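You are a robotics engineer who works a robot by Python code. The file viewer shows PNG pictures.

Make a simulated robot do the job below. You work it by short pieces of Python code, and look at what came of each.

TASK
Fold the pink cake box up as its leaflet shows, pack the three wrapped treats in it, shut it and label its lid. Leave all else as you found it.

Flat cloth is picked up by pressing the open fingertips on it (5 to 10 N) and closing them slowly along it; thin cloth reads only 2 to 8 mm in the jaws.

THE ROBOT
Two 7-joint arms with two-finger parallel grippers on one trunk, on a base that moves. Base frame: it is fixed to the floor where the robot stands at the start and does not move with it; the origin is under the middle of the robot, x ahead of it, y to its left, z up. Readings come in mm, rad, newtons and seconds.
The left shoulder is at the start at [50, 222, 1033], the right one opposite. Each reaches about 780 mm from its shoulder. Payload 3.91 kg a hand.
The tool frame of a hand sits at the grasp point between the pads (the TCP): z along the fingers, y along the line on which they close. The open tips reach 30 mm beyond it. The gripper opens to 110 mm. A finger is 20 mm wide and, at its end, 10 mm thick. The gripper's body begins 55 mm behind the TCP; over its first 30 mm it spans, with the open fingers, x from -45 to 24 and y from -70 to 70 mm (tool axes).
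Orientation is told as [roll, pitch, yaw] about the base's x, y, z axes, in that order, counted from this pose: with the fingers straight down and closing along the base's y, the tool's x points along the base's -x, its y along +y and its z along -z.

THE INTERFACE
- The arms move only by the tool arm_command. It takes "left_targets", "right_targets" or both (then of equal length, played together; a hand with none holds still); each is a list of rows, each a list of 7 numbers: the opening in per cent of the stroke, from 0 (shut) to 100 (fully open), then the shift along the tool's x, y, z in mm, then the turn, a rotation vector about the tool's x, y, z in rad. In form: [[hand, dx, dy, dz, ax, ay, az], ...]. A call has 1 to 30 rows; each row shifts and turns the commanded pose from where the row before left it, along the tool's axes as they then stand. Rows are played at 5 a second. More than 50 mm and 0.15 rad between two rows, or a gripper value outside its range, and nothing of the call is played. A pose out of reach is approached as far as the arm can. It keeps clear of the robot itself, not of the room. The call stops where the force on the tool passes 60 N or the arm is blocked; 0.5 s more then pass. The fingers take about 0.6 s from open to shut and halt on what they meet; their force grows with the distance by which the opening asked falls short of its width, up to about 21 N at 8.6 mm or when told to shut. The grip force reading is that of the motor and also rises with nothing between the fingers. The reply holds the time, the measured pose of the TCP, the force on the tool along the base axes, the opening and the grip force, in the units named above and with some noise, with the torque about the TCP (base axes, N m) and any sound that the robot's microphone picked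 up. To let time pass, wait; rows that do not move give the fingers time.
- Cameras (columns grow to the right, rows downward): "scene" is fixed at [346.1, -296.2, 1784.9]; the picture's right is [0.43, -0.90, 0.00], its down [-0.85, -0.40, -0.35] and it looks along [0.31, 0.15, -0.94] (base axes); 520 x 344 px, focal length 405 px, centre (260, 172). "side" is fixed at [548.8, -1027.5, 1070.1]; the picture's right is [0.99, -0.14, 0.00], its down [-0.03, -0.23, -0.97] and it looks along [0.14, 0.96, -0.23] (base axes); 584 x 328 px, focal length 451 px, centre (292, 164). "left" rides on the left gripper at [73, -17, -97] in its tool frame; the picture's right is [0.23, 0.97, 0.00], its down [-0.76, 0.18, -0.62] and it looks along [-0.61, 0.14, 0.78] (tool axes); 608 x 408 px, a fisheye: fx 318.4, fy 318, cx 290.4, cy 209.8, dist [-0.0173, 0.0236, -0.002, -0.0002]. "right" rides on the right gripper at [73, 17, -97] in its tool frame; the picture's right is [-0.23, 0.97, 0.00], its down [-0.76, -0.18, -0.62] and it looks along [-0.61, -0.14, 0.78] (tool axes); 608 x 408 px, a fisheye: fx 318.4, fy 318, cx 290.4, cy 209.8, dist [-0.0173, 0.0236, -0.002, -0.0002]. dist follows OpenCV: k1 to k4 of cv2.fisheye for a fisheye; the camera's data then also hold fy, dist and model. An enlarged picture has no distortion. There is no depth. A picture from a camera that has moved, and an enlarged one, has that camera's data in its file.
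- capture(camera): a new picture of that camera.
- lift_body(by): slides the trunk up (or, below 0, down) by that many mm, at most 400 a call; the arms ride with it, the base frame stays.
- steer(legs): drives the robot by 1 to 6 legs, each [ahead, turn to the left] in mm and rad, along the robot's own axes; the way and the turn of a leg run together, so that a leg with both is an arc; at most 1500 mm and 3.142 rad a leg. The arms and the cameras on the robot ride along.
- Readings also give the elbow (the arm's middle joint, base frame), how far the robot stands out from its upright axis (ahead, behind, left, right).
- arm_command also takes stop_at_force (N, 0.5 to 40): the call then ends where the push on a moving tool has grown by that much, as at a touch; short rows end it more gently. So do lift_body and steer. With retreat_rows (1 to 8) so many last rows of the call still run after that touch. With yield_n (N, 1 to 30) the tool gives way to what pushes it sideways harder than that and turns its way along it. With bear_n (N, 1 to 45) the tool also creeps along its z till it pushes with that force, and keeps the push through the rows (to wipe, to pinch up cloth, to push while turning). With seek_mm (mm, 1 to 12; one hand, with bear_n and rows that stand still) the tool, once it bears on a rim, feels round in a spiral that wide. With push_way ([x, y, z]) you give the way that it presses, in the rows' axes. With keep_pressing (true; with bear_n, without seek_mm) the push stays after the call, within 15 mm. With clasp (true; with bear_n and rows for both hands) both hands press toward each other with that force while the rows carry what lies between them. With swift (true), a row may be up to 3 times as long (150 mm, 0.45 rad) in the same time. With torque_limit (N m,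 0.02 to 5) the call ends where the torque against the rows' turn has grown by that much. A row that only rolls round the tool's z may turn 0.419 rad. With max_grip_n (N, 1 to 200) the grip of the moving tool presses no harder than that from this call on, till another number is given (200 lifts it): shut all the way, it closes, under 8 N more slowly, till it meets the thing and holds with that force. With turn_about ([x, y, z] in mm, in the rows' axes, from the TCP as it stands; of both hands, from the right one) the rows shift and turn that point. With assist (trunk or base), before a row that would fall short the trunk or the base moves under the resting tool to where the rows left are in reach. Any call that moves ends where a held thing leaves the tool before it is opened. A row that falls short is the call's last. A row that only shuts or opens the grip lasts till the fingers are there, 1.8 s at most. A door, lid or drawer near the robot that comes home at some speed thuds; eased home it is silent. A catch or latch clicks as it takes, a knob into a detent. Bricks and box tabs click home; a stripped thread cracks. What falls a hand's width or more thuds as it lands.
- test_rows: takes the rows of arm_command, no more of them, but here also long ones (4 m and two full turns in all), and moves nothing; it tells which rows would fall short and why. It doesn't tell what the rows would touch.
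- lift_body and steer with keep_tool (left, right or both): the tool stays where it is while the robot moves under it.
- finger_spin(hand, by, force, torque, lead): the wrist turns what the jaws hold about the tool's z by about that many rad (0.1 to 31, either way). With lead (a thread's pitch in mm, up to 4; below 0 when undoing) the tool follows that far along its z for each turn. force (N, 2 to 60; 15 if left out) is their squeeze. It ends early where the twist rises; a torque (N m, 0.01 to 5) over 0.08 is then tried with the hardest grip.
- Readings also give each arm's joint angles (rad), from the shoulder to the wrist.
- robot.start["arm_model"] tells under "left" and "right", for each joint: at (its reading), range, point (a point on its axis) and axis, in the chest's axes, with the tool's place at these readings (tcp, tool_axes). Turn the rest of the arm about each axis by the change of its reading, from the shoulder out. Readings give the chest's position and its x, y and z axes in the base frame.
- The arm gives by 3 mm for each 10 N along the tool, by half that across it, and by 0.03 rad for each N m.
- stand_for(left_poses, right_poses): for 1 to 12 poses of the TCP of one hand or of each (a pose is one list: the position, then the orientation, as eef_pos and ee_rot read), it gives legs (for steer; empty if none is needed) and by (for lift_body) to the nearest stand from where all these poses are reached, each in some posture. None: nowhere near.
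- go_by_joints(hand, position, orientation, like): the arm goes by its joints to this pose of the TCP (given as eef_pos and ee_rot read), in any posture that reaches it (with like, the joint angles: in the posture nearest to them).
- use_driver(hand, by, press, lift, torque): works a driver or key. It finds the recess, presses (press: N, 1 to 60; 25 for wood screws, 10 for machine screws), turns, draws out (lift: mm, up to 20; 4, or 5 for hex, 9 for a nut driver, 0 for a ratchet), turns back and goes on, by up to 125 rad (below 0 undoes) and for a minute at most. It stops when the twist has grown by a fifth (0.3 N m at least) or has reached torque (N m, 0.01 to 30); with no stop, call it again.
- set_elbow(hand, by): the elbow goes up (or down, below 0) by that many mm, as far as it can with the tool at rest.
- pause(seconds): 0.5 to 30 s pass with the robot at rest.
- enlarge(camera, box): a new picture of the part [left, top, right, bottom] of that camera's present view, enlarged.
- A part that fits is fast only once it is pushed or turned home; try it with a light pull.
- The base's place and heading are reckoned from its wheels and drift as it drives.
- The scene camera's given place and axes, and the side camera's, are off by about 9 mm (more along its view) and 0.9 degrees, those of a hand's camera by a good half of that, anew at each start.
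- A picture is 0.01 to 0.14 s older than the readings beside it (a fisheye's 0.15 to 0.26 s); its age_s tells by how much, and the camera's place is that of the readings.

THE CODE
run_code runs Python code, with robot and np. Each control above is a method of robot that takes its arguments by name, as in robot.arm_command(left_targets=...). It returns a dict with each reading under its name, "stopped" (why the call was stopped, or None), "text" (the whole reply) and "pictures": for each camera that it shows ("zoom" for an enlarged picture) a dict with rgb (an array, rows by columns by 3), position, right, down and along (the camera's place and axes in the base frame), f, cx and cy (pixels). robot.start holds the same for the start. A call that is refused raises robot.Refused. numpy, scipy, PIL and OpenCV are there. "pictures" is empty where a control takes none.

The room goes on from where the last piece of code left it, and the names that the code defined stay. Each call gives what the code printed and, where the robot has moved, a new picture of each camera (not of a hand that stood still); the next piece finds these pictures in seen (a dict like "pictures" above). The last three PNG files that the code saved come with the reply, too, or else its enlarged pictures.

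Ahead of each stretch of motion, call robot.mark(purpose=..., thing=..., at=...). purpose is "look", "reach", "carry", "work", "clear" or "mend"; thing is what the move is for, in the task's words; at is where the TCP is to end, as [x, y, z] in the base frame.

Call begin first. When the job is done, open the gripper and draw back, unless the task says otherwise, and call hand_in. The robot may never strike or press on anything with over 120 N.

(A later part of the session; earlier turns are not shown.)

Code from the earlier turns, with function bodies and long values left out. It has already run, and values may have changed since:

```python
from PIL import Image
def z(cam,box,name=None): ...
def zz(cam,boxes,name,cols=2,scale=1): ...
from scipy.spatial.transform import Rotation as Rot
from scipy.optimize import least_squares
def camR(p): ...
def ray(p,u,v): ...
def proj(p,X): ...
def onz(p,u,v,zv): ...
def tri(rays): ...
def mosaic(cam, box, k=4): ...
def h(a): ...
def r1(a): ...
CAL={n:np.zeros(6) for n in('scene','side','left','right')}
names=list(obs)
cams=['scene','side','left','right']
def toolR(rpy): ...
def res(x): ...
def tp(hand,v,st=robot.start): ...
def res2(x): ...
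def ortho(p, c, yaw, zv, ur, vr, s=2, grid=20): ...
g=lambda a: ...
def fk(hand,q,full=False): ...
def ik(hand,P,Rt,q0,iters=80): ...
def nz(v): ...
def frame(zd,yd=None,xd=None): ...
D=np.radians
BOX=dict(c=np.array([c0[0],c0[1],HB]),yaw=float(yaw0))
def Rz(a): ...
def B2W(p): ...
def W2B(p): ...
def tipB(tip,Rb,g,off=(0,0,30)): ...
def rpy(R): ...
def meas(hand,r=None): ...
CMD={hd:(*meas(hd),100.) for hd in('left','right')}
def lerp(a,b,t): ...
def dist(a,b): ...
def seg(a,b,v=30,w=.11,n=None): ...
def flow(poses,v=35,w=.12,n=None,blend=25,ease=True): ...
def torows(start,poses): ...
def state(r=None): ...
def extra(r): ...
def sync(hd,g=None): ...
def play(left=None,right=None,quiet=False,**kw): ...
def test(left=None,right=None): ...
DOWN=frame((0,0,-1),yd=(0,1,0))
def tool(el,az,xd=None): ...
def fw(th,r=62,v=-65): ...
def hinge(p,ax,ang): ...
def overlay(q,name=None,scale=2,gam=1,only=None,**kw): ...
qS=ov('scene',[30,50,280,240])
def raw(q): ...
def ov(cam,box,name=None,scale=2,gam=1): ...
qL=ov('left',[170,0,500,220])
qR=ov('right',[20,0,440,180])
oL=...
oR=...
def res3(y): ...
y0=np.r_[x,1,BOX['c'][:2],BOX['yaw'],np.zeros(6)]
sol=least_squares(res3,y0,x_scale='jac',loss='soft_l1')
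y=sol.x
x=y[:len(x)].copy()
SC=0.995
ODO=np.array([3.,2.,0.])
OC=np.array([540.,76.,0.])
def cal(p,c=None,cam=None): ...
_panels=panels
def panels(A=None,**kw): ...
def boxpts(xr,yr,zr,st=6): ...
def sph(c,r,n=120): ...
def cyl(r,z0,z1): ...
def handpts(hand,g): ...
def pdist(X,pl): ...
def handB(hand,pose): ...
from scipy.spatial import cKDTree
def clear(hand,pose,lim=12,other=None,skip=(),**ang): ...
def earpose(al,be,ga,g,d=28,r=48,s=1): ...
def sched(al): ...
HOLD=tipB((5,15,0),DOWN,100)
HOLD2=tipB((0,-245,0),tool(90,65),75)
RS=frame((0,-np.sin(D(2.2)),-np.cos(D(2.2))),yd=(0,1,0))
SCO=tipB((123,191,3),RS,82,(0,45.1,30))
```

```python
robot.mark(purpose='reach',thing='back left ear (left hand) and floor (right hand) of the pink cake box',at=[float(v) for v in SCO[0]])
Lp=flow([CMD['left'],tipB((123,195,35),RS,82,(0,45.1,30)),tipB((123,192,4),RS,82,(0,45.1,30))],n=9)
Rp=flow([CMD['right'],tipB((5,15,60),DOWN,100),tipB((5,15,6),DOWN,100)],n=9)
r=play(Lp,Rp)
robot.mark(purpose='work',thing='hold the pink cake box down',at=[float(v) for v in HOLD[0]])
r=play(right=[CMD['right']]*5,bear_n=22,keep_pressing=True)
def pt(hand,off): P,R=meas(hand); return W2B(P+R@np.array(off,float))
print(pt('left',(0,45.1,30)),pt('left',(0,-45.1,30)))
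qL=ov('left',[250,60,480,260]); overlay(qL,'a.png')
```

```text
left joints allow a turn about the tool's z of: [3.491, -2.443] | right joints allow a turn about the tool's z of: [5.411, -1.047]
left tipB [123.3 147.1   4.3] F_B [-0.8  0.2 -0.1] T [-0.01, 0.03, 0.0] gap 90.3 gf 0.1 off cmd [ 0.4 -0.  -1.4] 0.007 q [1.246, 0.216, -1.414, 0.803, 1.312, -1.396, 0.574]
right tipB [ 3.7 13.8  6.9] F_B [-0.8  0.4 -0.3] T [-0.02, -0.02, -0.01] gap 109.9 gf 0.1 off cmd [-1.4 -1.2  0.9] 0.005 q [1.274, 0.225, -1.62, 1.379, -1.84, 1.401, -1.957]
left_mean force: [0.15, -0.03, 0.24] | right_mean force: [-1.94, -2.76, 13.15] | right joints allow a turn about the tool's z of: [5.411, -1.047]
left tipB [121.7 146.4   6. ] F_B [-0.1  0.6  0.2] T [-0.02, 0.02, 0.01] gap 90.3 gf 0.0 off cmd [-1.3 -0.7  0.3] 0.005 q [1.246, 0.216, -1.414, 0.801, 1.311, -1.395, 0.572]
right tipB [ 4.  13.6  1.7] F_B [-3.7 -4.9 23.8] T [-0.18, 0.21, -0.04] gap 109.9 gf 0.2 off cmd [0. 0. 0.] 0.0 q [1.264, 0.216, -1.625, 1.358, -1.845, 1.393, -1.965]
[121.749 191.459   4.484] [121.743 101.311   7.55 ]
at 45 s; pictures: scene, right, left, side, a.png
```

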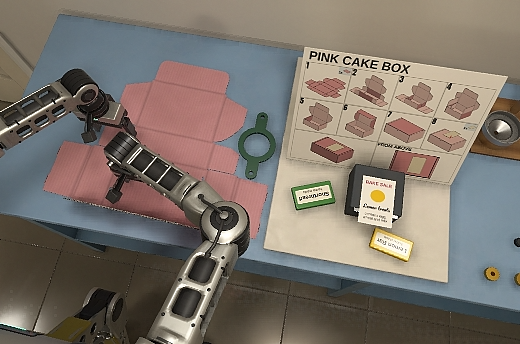

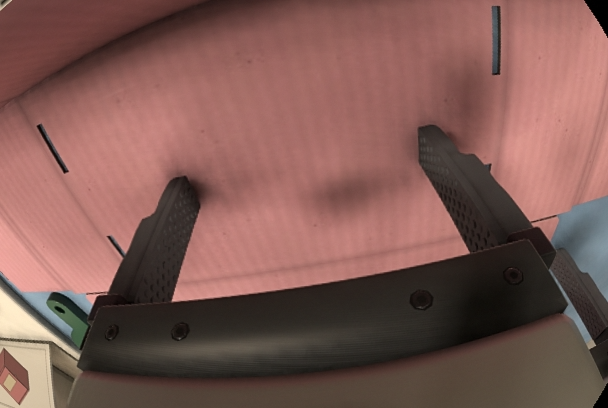

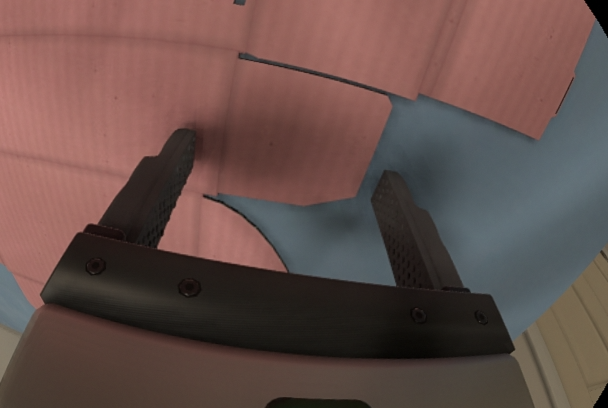

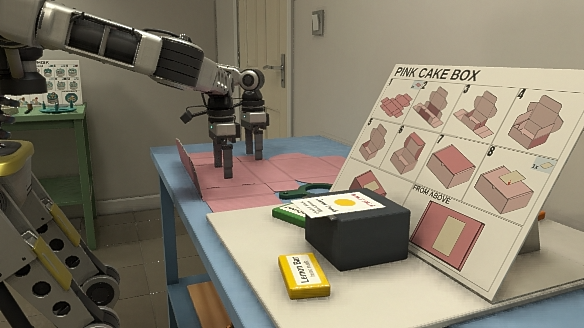

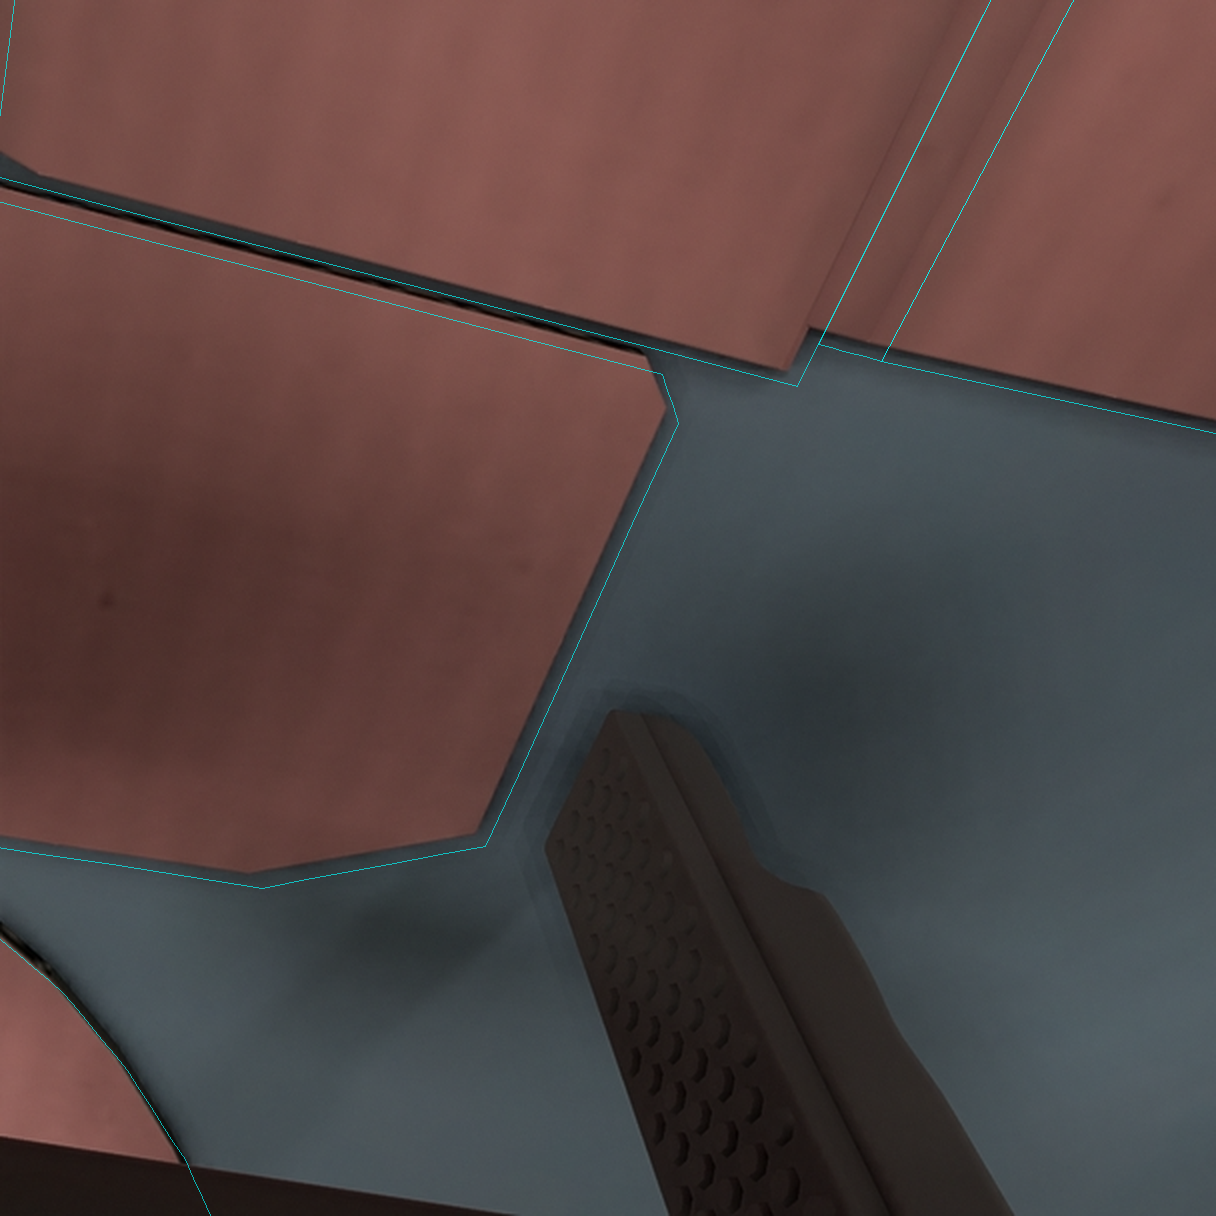

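```python
BOX['c'][:2]+=(Rz(BOX['yaw'])@[-1.3,-1,0])[:2]
sync('left')
OP=(0,45.1,30)
robot.mark(purpose='work',thing='lift the back left ear of the pink cake box',at=[float(v) for v in earpose(0,50,0,2.5)[0]])
p=seg(CMD['left'],tipB((123,189.5,0),RS,82,OP),n=2)
r=play(left=p+[p[-1]]*4,bear_n=2.5)
print(pt('left',OP),pt('left',(0,-45.1,30)))
```

```text
left_mean force: [-0.65, -0.2, 2.74] | right_mean force: [-3.77, -4.69, 22.0] | left joints allow a turn about the tool's z of: [3.491, -2.443]
left tipB [122.4 146.4   0.4] F_B [-0.  -0.6  3.1] T [0.1, 0.06, -0.01] gap 90.2 gf 0.0 off cmd [0. 0. 0.] 0.0 q [1.236, 0.211, -1.412, 0.799, 1.306, -1.382, 0.574]
right tipB [ 5.3 14.7  1.7] F_B [-4.2 -3.5 22.1] T [-0.17, 0.18, -0.05] gap 109.9 gf 0.1 off cmd [0.  0.1 0. ] 0.0 q [1.264, 0.216, -1.625, 1.358, -1.845, 1.393, -1.965]
[122.342 191.475  -1.291] [122.411 101.34    2.136]
at 46 s; pictures: scene, left, side
```

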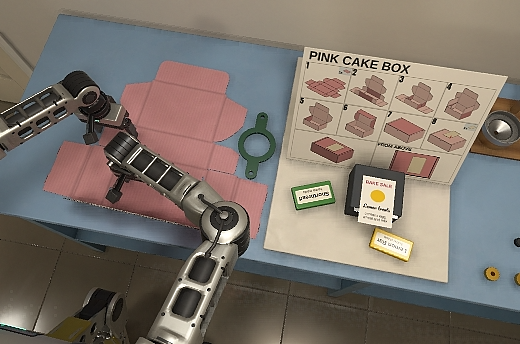

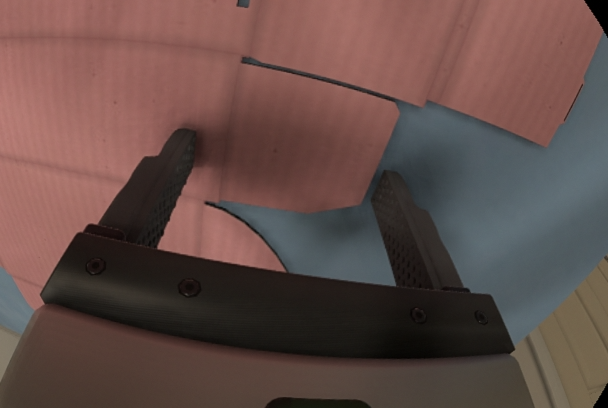

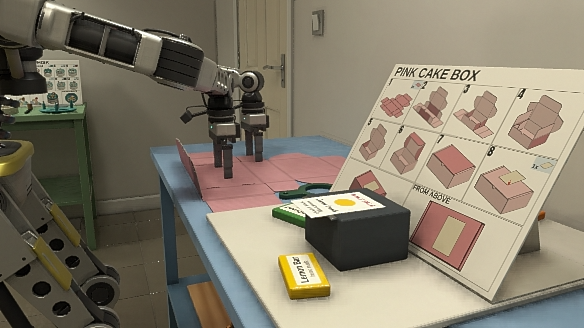

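```python
def shift(pose,d,g=None): return (pose[0]+Rz(BOX['yaw'])@np.array(d,float),pose[1],pose[2] if g is None else g)
p=seg(CMD['left'],shift(CMD['left'],(0,-4.5,0)),n=2)
r=play(left=p+[p[-1]]*3,bear_n=6,push_way=[0,-1,0.05])
print(pt('left',OP))
a0=CMD['left']
p=[shift(a0,(0,-(71.6-np.sqrt(71.6**2-hh**2)),hh)) for hh in(1.5,4,7,11,15,19,23,27)]
r=play(left=p+[p[-1]],bear_n=5,push_way=[0,-1,0])
print(pt('left',OP))
q=ov('side',[215,110,305,180],'a.png',gam=.8)
```

```text
left_mean force: [-1.31, 4.33, 2.51] | right_mean force: [-3.13, -5.54, 21.9] | left joints allow a turn about the tool's z of: [3.491, -2.443]
left tipB [123.5 142.1  -0.3] F_B [-0.9  5.3  2.5] T [0.23, 0.06, -0.02] gap 91.3 gf 1.7 off cmd [0. 0. 0.] 0.0 q [1.237, 0.19, -1.414, 0.778, 1.299, -1.384, 0.579]
right tipB [ 5.3 14.7  1.7] F_B [-5.  -4.1 22.1] T [-0.12, 0.18, -0.01] gap 109.9 gf 0.0 off cmd [0.  0.1 0. ] 0.0 q [1.264, 0.218, -1.625, 1.358, -1.845, 1.393, -1.965]
[123.376 187.157  -1.683]
left joints allow a turn about the tool's z of: [3.491, -2.443]
left tipB [124.2 135.9  24.1] F_B [0.6 4.1 0.1] T [0.13, -0.02, -0.06] gap 90.8 gf 1.9 off cmd [0. 0. 0.] 0.0 q [1.271, 0.208, -1.393, 0.833, 1.307, -1.438, 0.607]
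right tipB [ 5.2 14.7  1.7] F_B [-4.9 -5.3 22.7] T [-0.12, 0.17, 0.0] gap 109.9 gf 0.1 off cmd [0.  0.1 0. ] 0.002 q [1.264, 0.218, -1.625, 1.36, -1.843, 1.393, -1.965]
[124.052 180.977  22.584]
at 49 s; pictures: scene, left, side, a.png
```

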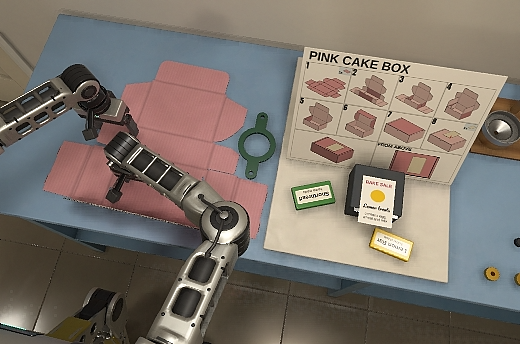

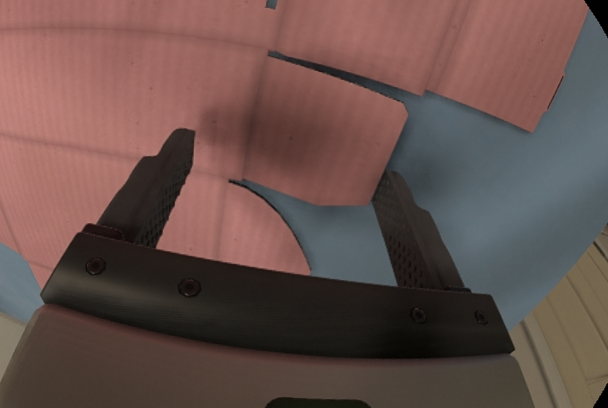

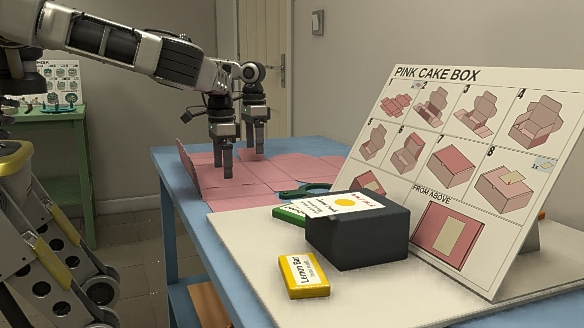

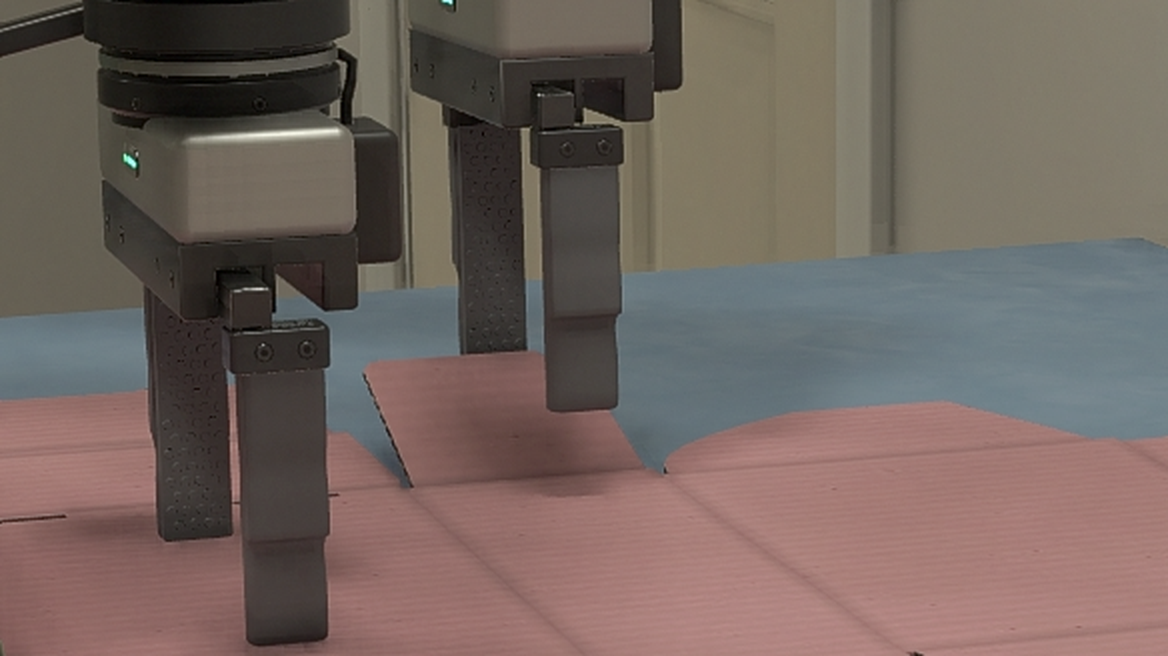

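```python
def padpose(rho,be,el,g,u=124,vh=114.9,s=1):
    "outer pad's tip edge at polar (rho, be) about a crease along u; tool el degrees under the level, pointing inward"
    e=D(el); Rb=frame((0,-s*np.cos(e),-np.sin(e)),yd=(0,1,0))
    return tipB((u,s*(vh+rho*np.cos(D(be))),-1+rho*np.sin(D(be))),Rb,g,(0,s*g*.55,30))
now=pt('left',OP); rho=np.hypot(now[1]-114.9,now[2]+1); be=np.degrees(np.arctan2(now[2]+1,now[1]-114.9)); print(rho,be)
p=[padpose(rho-k*1.5,be+k*(40-be),88-k*20,82) for k in np.linspace(0,1,7)[1:]]
r=play(left=p,bear_n=4.5,push_way=[0,-1,0]); print(pt('left',OP))
q=ov('side',[215,100,305,180],'a.png',gam=.8)
```

```text
70.16017806826736 19.6423885490956
left joints allow a turn about the tool's z of: [3.491, -2.443]
left tipB [123.  122.8  62.6] F_B [ 0.5 -0.2  0. ] T [0.02, 0.01, 0.01] gap 90.1 gf 0.0 off cmd [0. 0. 0.] 0.0 q [1.211, 0.358, -1.19, 0.958, 1.497, -1.375, 0.492]
right tipB [ 5.2 14.7  1.7] F_B [-4.5 -4.3 22.3] T [-0.2, 0.16, 0.02] gap 109.9 gf 0.1 off cmd [0.  0.1 0. ] 0.002 q [1.264, 0.218, -1.625, 1.358, -1.843, 1.393, -1.965]
[123.277 164.495  45.316]
at 51 s; pictures: scene, left, side, a.png
```

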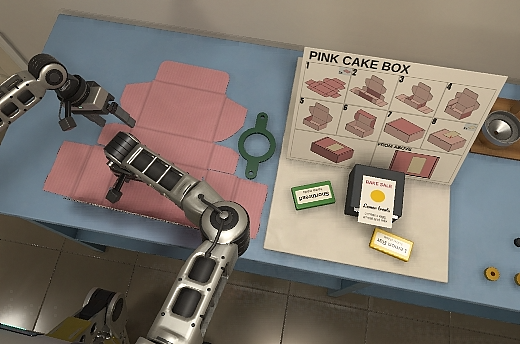

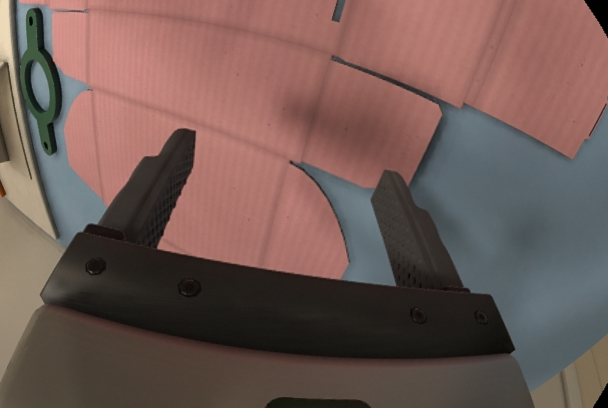

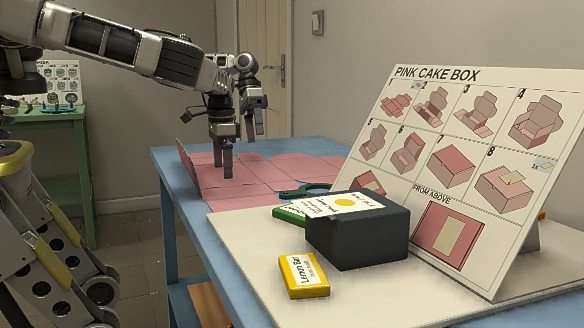

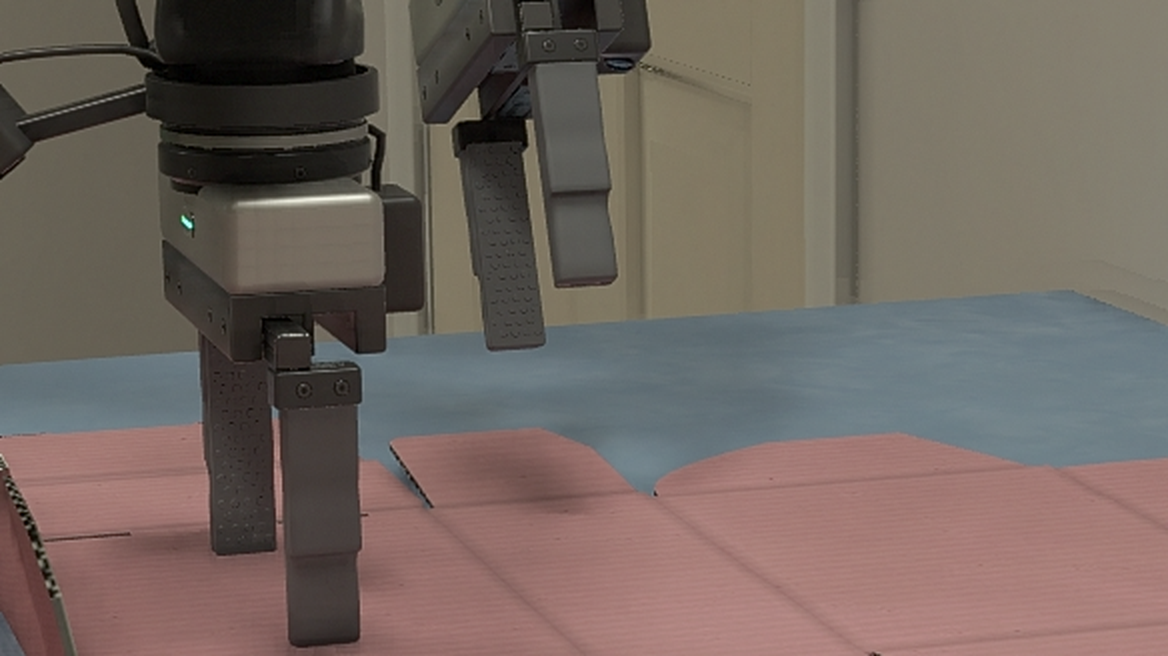

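```python
q=ov('side',[235,140,285,175]); qL=ov('left',[270,40,480,220])
overlay(q,'a.png',beL=8,gam=.8); overlay(qL,'b.png',beL=8)
```

```text
at 51 s; pictures: a.png, b.png
```

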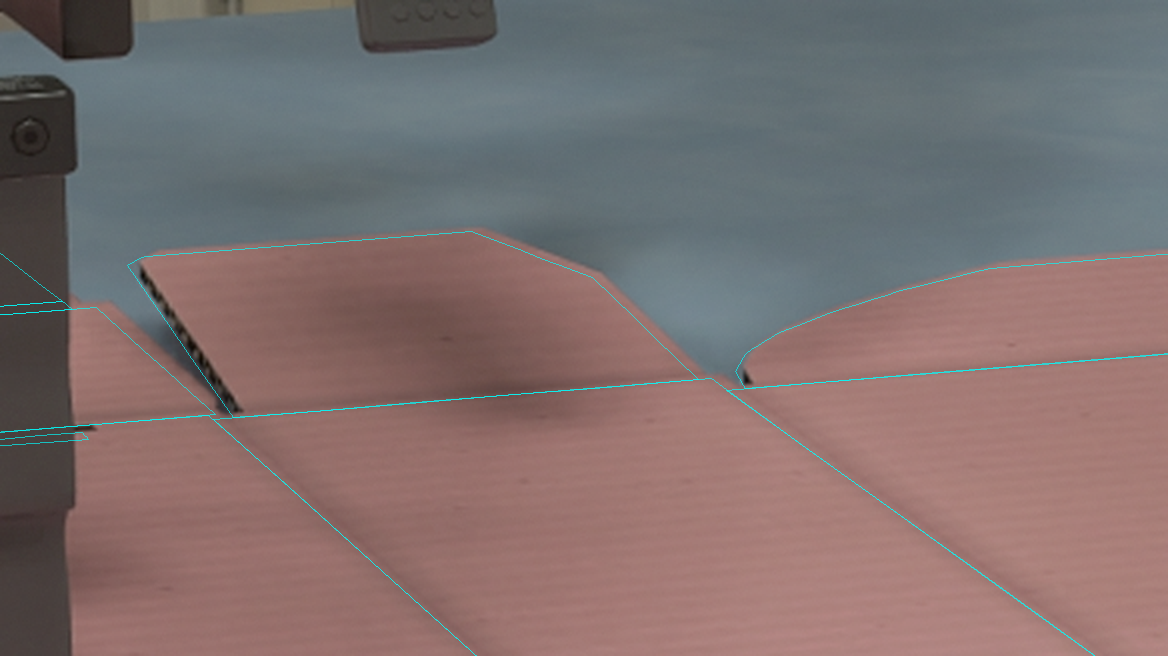

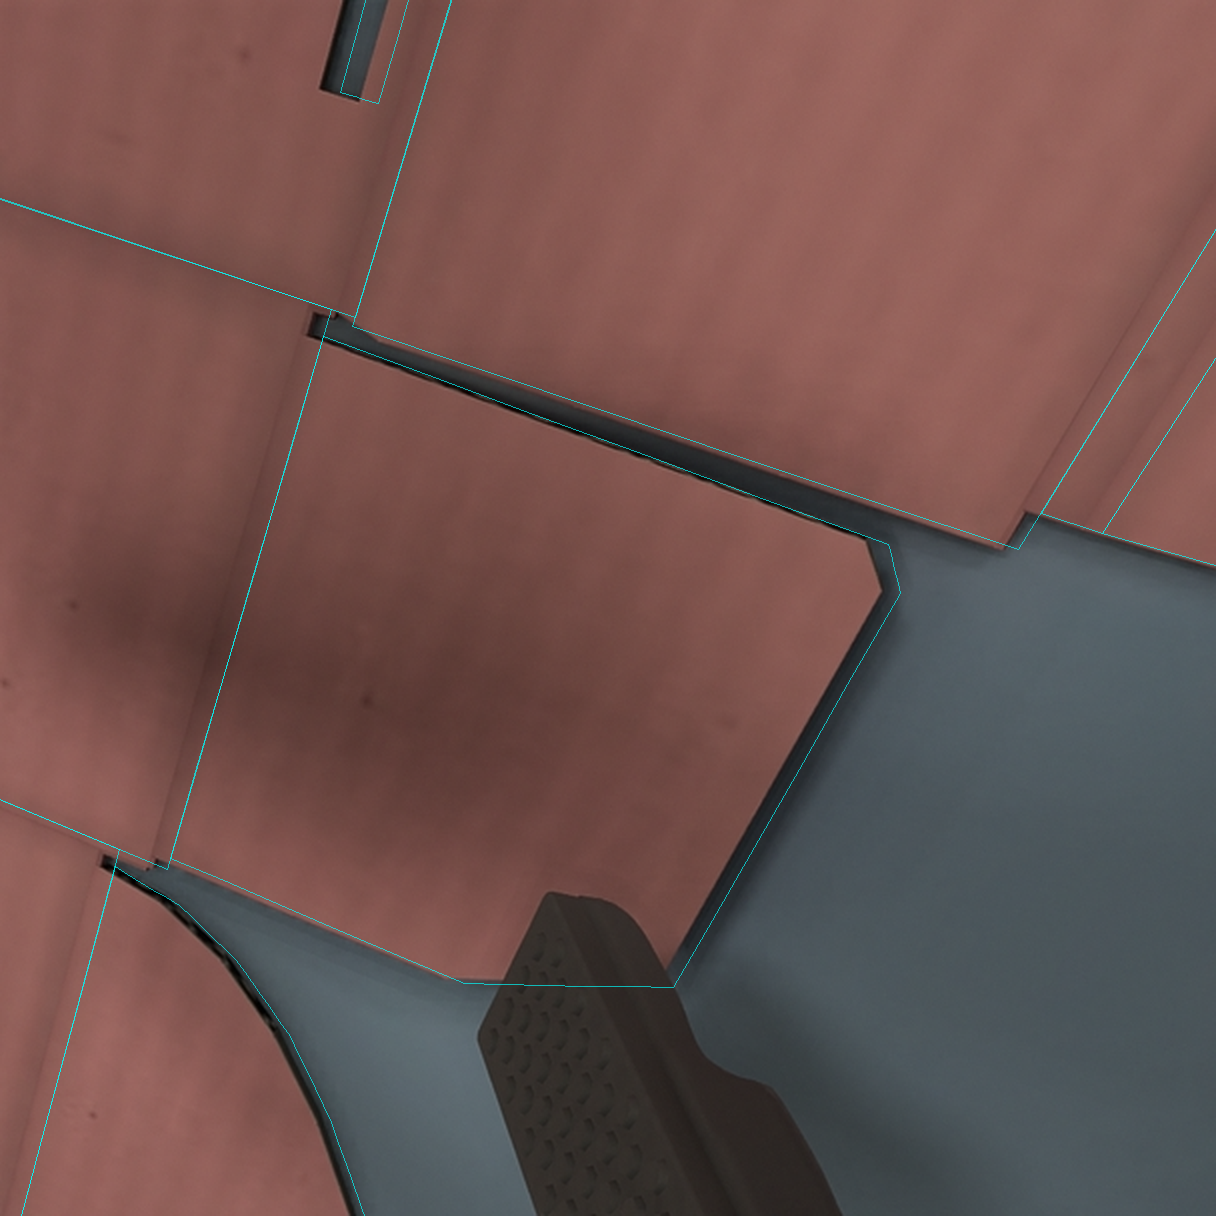

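```python
BOX['c'][:2]+=(Rz(BOX['yaw'])@[0.3,-1.7,0])[:2]
def padat(v,zv,el,g,u=124,s=1):
    e=D(el); Rb=frame((0,-s*np.cos(e),-np.sin(e)),yd=(0,1,0)); return tipB((u,s*v,zv),Rb,g,(0,s*g*.55,30))
robot.mark(purpose='mend',thing='back left ear of the pink cake box',at=[float(v) for v in padat(186,3,68,82)[0]])
p=flow([CMD['left'],padat(193,28,68,82),padat(192,5,68,82),padat(186,3,68,82)],v=14,blend=10)
r=play(left=p+[p[-1]]); print(pt('left',OP))
robot.mark(purpose='work',thing='lift the back left ear of the pink cake box',at=[float(v) for v in earpose(0,50,0,2.5)[0]])
p=[padat(184,3.3,68,82),padat(183.2,4,68,82)]+[padpose(68.3-k*2.5,5+k*27,68-k*10,82) for k in np.linspace(0,1,8)[1:]]
r=play(left=p,bear_n=3,push_way=[0,-1,0]); print(pt('left',OP))
q=ov('side',[215,100,305,180],'a.png',gam=.8)
```

```text
left joints allow a turn about the tool's z of: [3.316, -2.618]
left tipB [123.9 145.3  20.9] F_B [1.1 2.3 0.7] T [0.14, -0.03, 0.0] gap 90.7 gf 1.8 off cmd [-0.1  1.   1.1] 0.007 q [1.154, 0.347, -1.189, 0.864, 1.475, -1.332, 0.398]
right tipB [ 4.9 16.4  1.7] F_B [-5.3 -4.9 22.4] T [-0.15, 0.16, -0.05] gap 109.9 gf 0.1 off cmd [0.  0.1 0. ] 0.002 q [1.264, 0.218, -1.625, 1.36, -1.843, 1.393, -1.965]
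[123.84  187.281   4.304]
left joints allow a turn about the tool's z of: [3.316, -2.618]
left tipB [122.6 137.3  55.9] F_B [ 0.6  1.1 -0.1] T [0.03, 0.0, -0.04] gap 90.4 gf 0.4 off cmd [0. 0. 0.] 0.0 q [1.134, 0.4, -1.08, 0.906, 1.59, -1.351, 0.337]
right tipB [ 5.  16.4  1.7] F_B [-4.2 -3.9 23.2] T [-0.18, 0.15, 0.01] gap 109.9 gf 0.2 off cmd [0.1 0.1 0. ] 0.002 q [1.264, 0.218, -1.625, 1.358, -1.843, 1.393, -1.965]
[122.727 175.687  32.183]
at 55 s; pictures: scene, left, side, a.png
```

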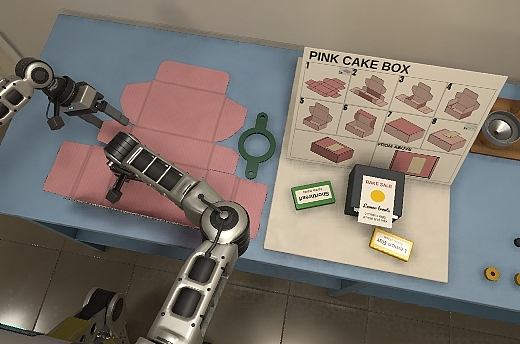

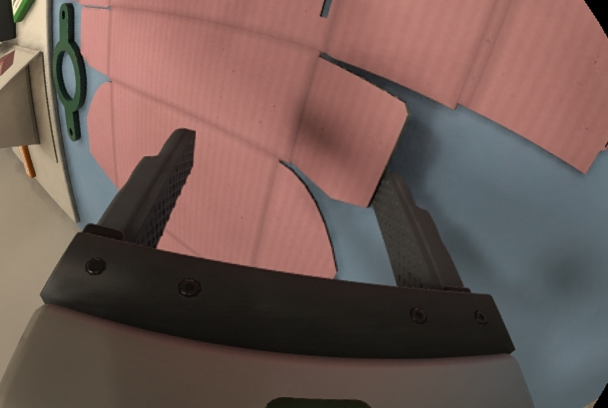

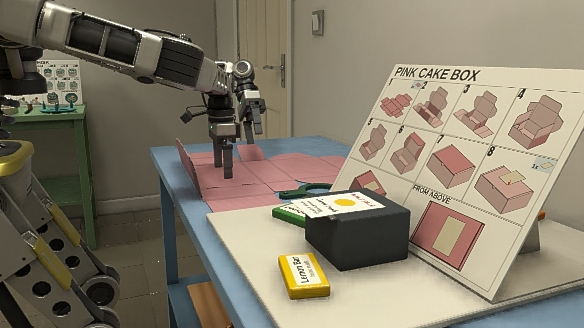

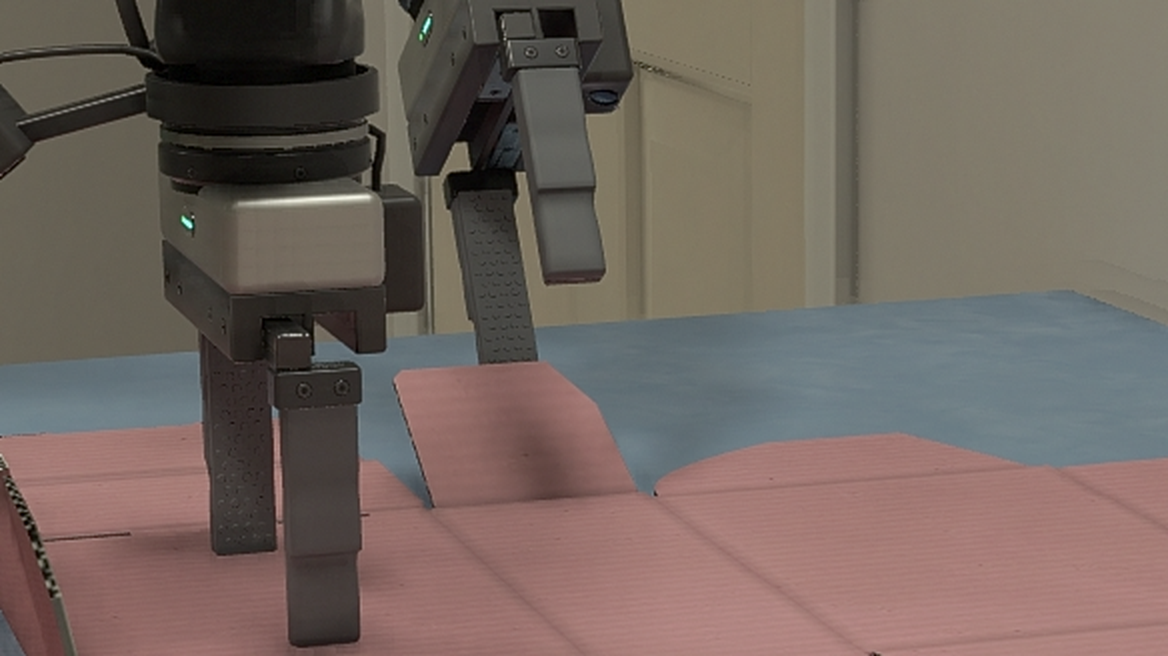

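```python
sync('left')
p=seg(CMD['left'],padpose(62,31,56,82),n=2)+seg(padpose(62,31,56,82),padpose(48,38,53,76),n=2)
p+=[padpose(48-20*k,38+9.5*k,53-3*k,76-(76-2.5)*k,u=124.6) for k in np.linspace(0,1,8)[1:]]
p+=[earpose(0,50,0,2.5)]*3
r=play(left=p); print(pt('left',(0,0,30)))
q=ov('side',[215,100,305,180],'a.png',gam=.8); qL=ov('left',[200,40,440,260]); overlay(qL,'b.png',beL=50)
```

```text
left_mean force: [0.4, 0.42, 1.54] | right_mean force: [-3.06, -4.37, 21.96] | left joints allow a turn about the tool's z of: [3.142, -2.793]
left tipB [125.  134.1  18.9] F_B [ 0.2 -0.4  0.3] T [-0.13, -0.02, 0.03] gap 4.2 gf 1.8 off cmd [ 0.4  1.4 -1.7] 0.009 q [1.045, 0.349, -0.99, 0.735, 1.676, -1.299, 0.127]
right tipB [ 5.3 16.3  1.7] F_B [-4.5 -3.6 21.1] T [-0.2, 0.15, 0.01] gap 110.0 gf 0.1 off cmd [0.3 0.  0. ] 0.002 q [1.264, 0.218, -1.625, 1.358, -1.845, 1.393, -1.965]
[125.043 134.113  18.891]
at 58 s; pictures: scene, left, side, a.png, b.png
```

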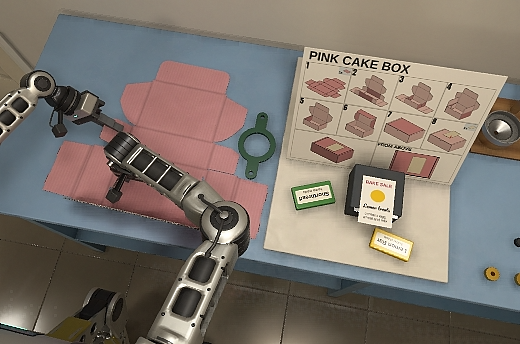

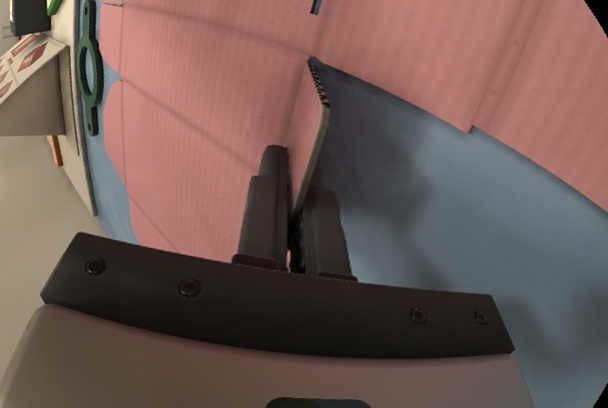

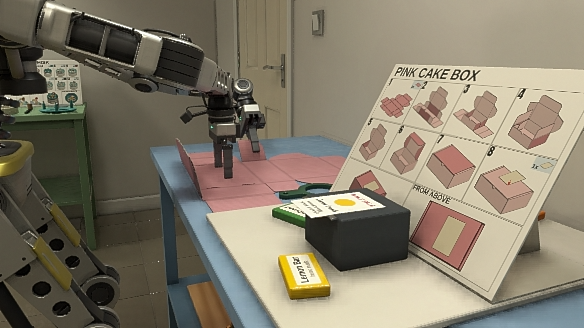

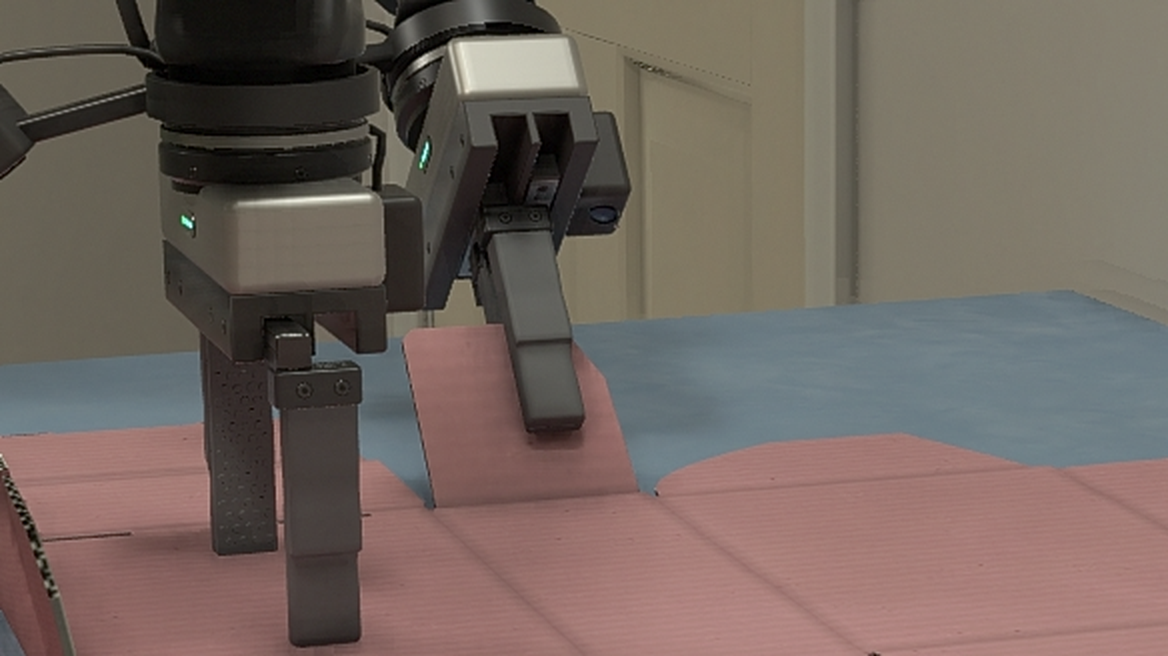

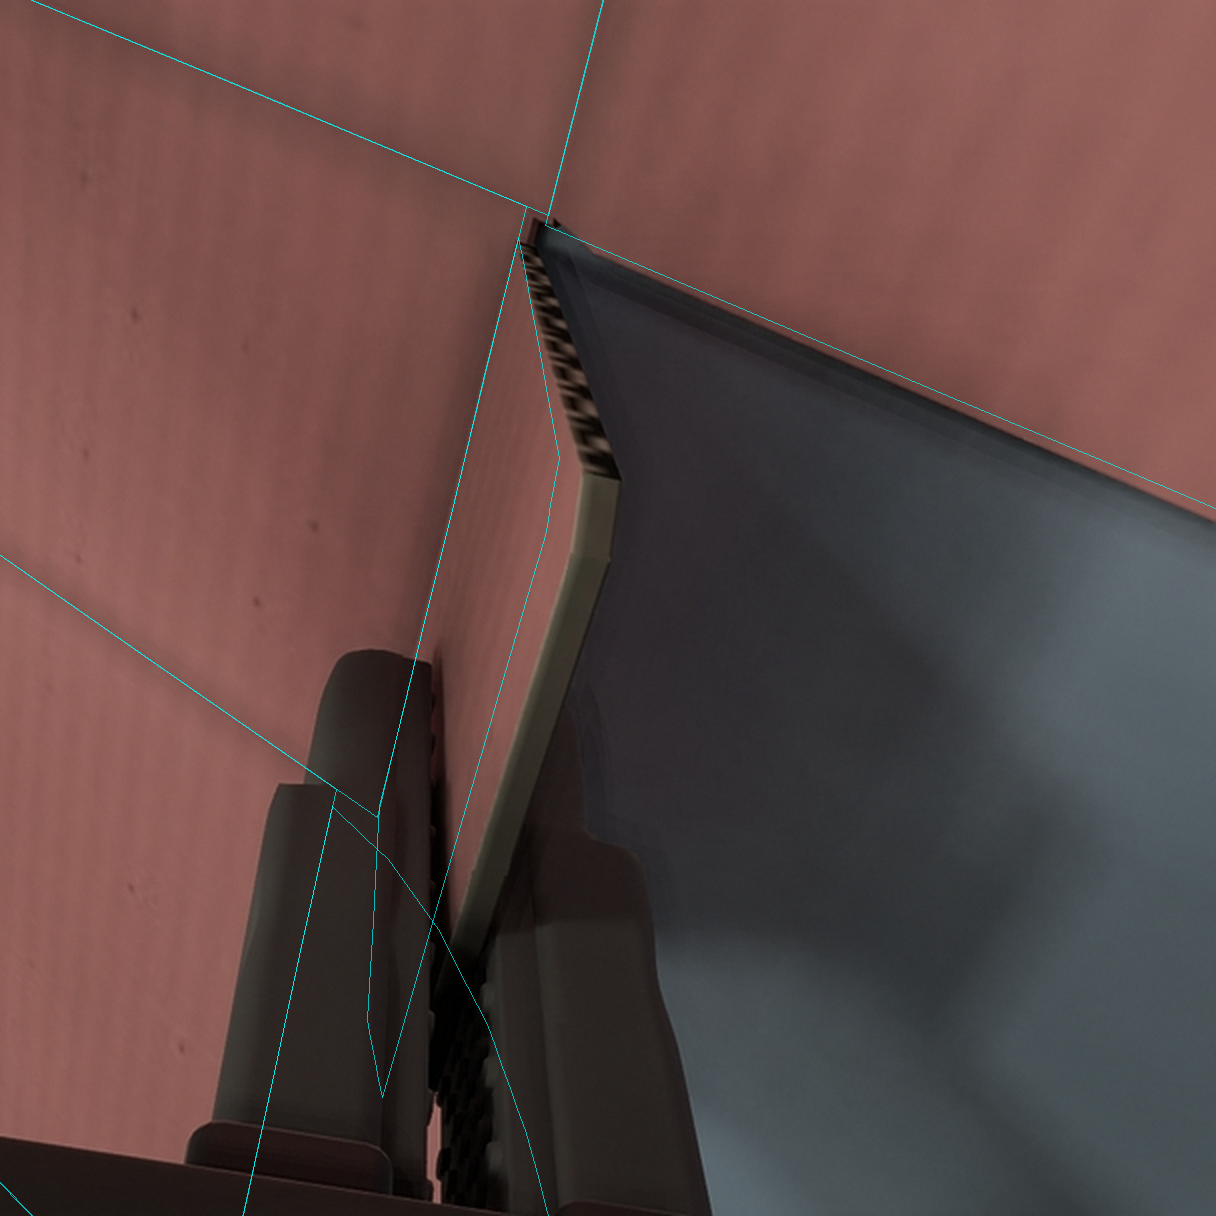

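```python
def ep(al,g=2.0):
    be,ga=sched(al); return earpose(al,be,ga,g,d=np.interp(al,[0,60],[28,26]),r=np.interp(al,[0,60],[48,45]))
robot.mark(purpose='work',thing='back wall of the pink cake box',at=[float(v) for v in ep(85)[0]])
p=flow([CMD['left']]+[ep(a,2.5) for a in range(2,87,2)],v=12,w=.1,blend=0)
print(len(p))
r=play(left=p+[p[-1]]*3)
q=ov('side',[150,20,340,210]); overlay(q,'a.png',back=86,gam=.8); qL=ov('left',[150,0,480,260]); overlay(qL,'b.png',back=86)
```

```text
17
left_mean force: [2.56, 9.89, -6.28] | right_mean force: [-1.43, -7.48, 23.04] | left joints allow a turn about the tool's z of: [1.571, -4.363]
left tipB [ 82.4 147.8  38.2] F_B [ 3.9  9.6 -6.6] T [-0.12, -0.01, 0.7] gap 12.4 gf 20.8 off cmd [ 3.1  6.9 -5.8] 0.034 q [0.836, 0.529, -0.799, 1.061, 1.766, -1.299, -1.311]
right tipB [ 6.4 14.8  0.9] F_B [-3.5 -7.2 24. ] T [-0.03, 0.12, -0.26] gap 110.0 gf 0.0 off cmd [ 1.4 -1.5 -0.8] 0.011 q [1.265, 0.22, -1.623, 1.36, -1.845, 1.393, -1.957]
at 62 s; pictures: scene, left, side, a.png, b.png
```

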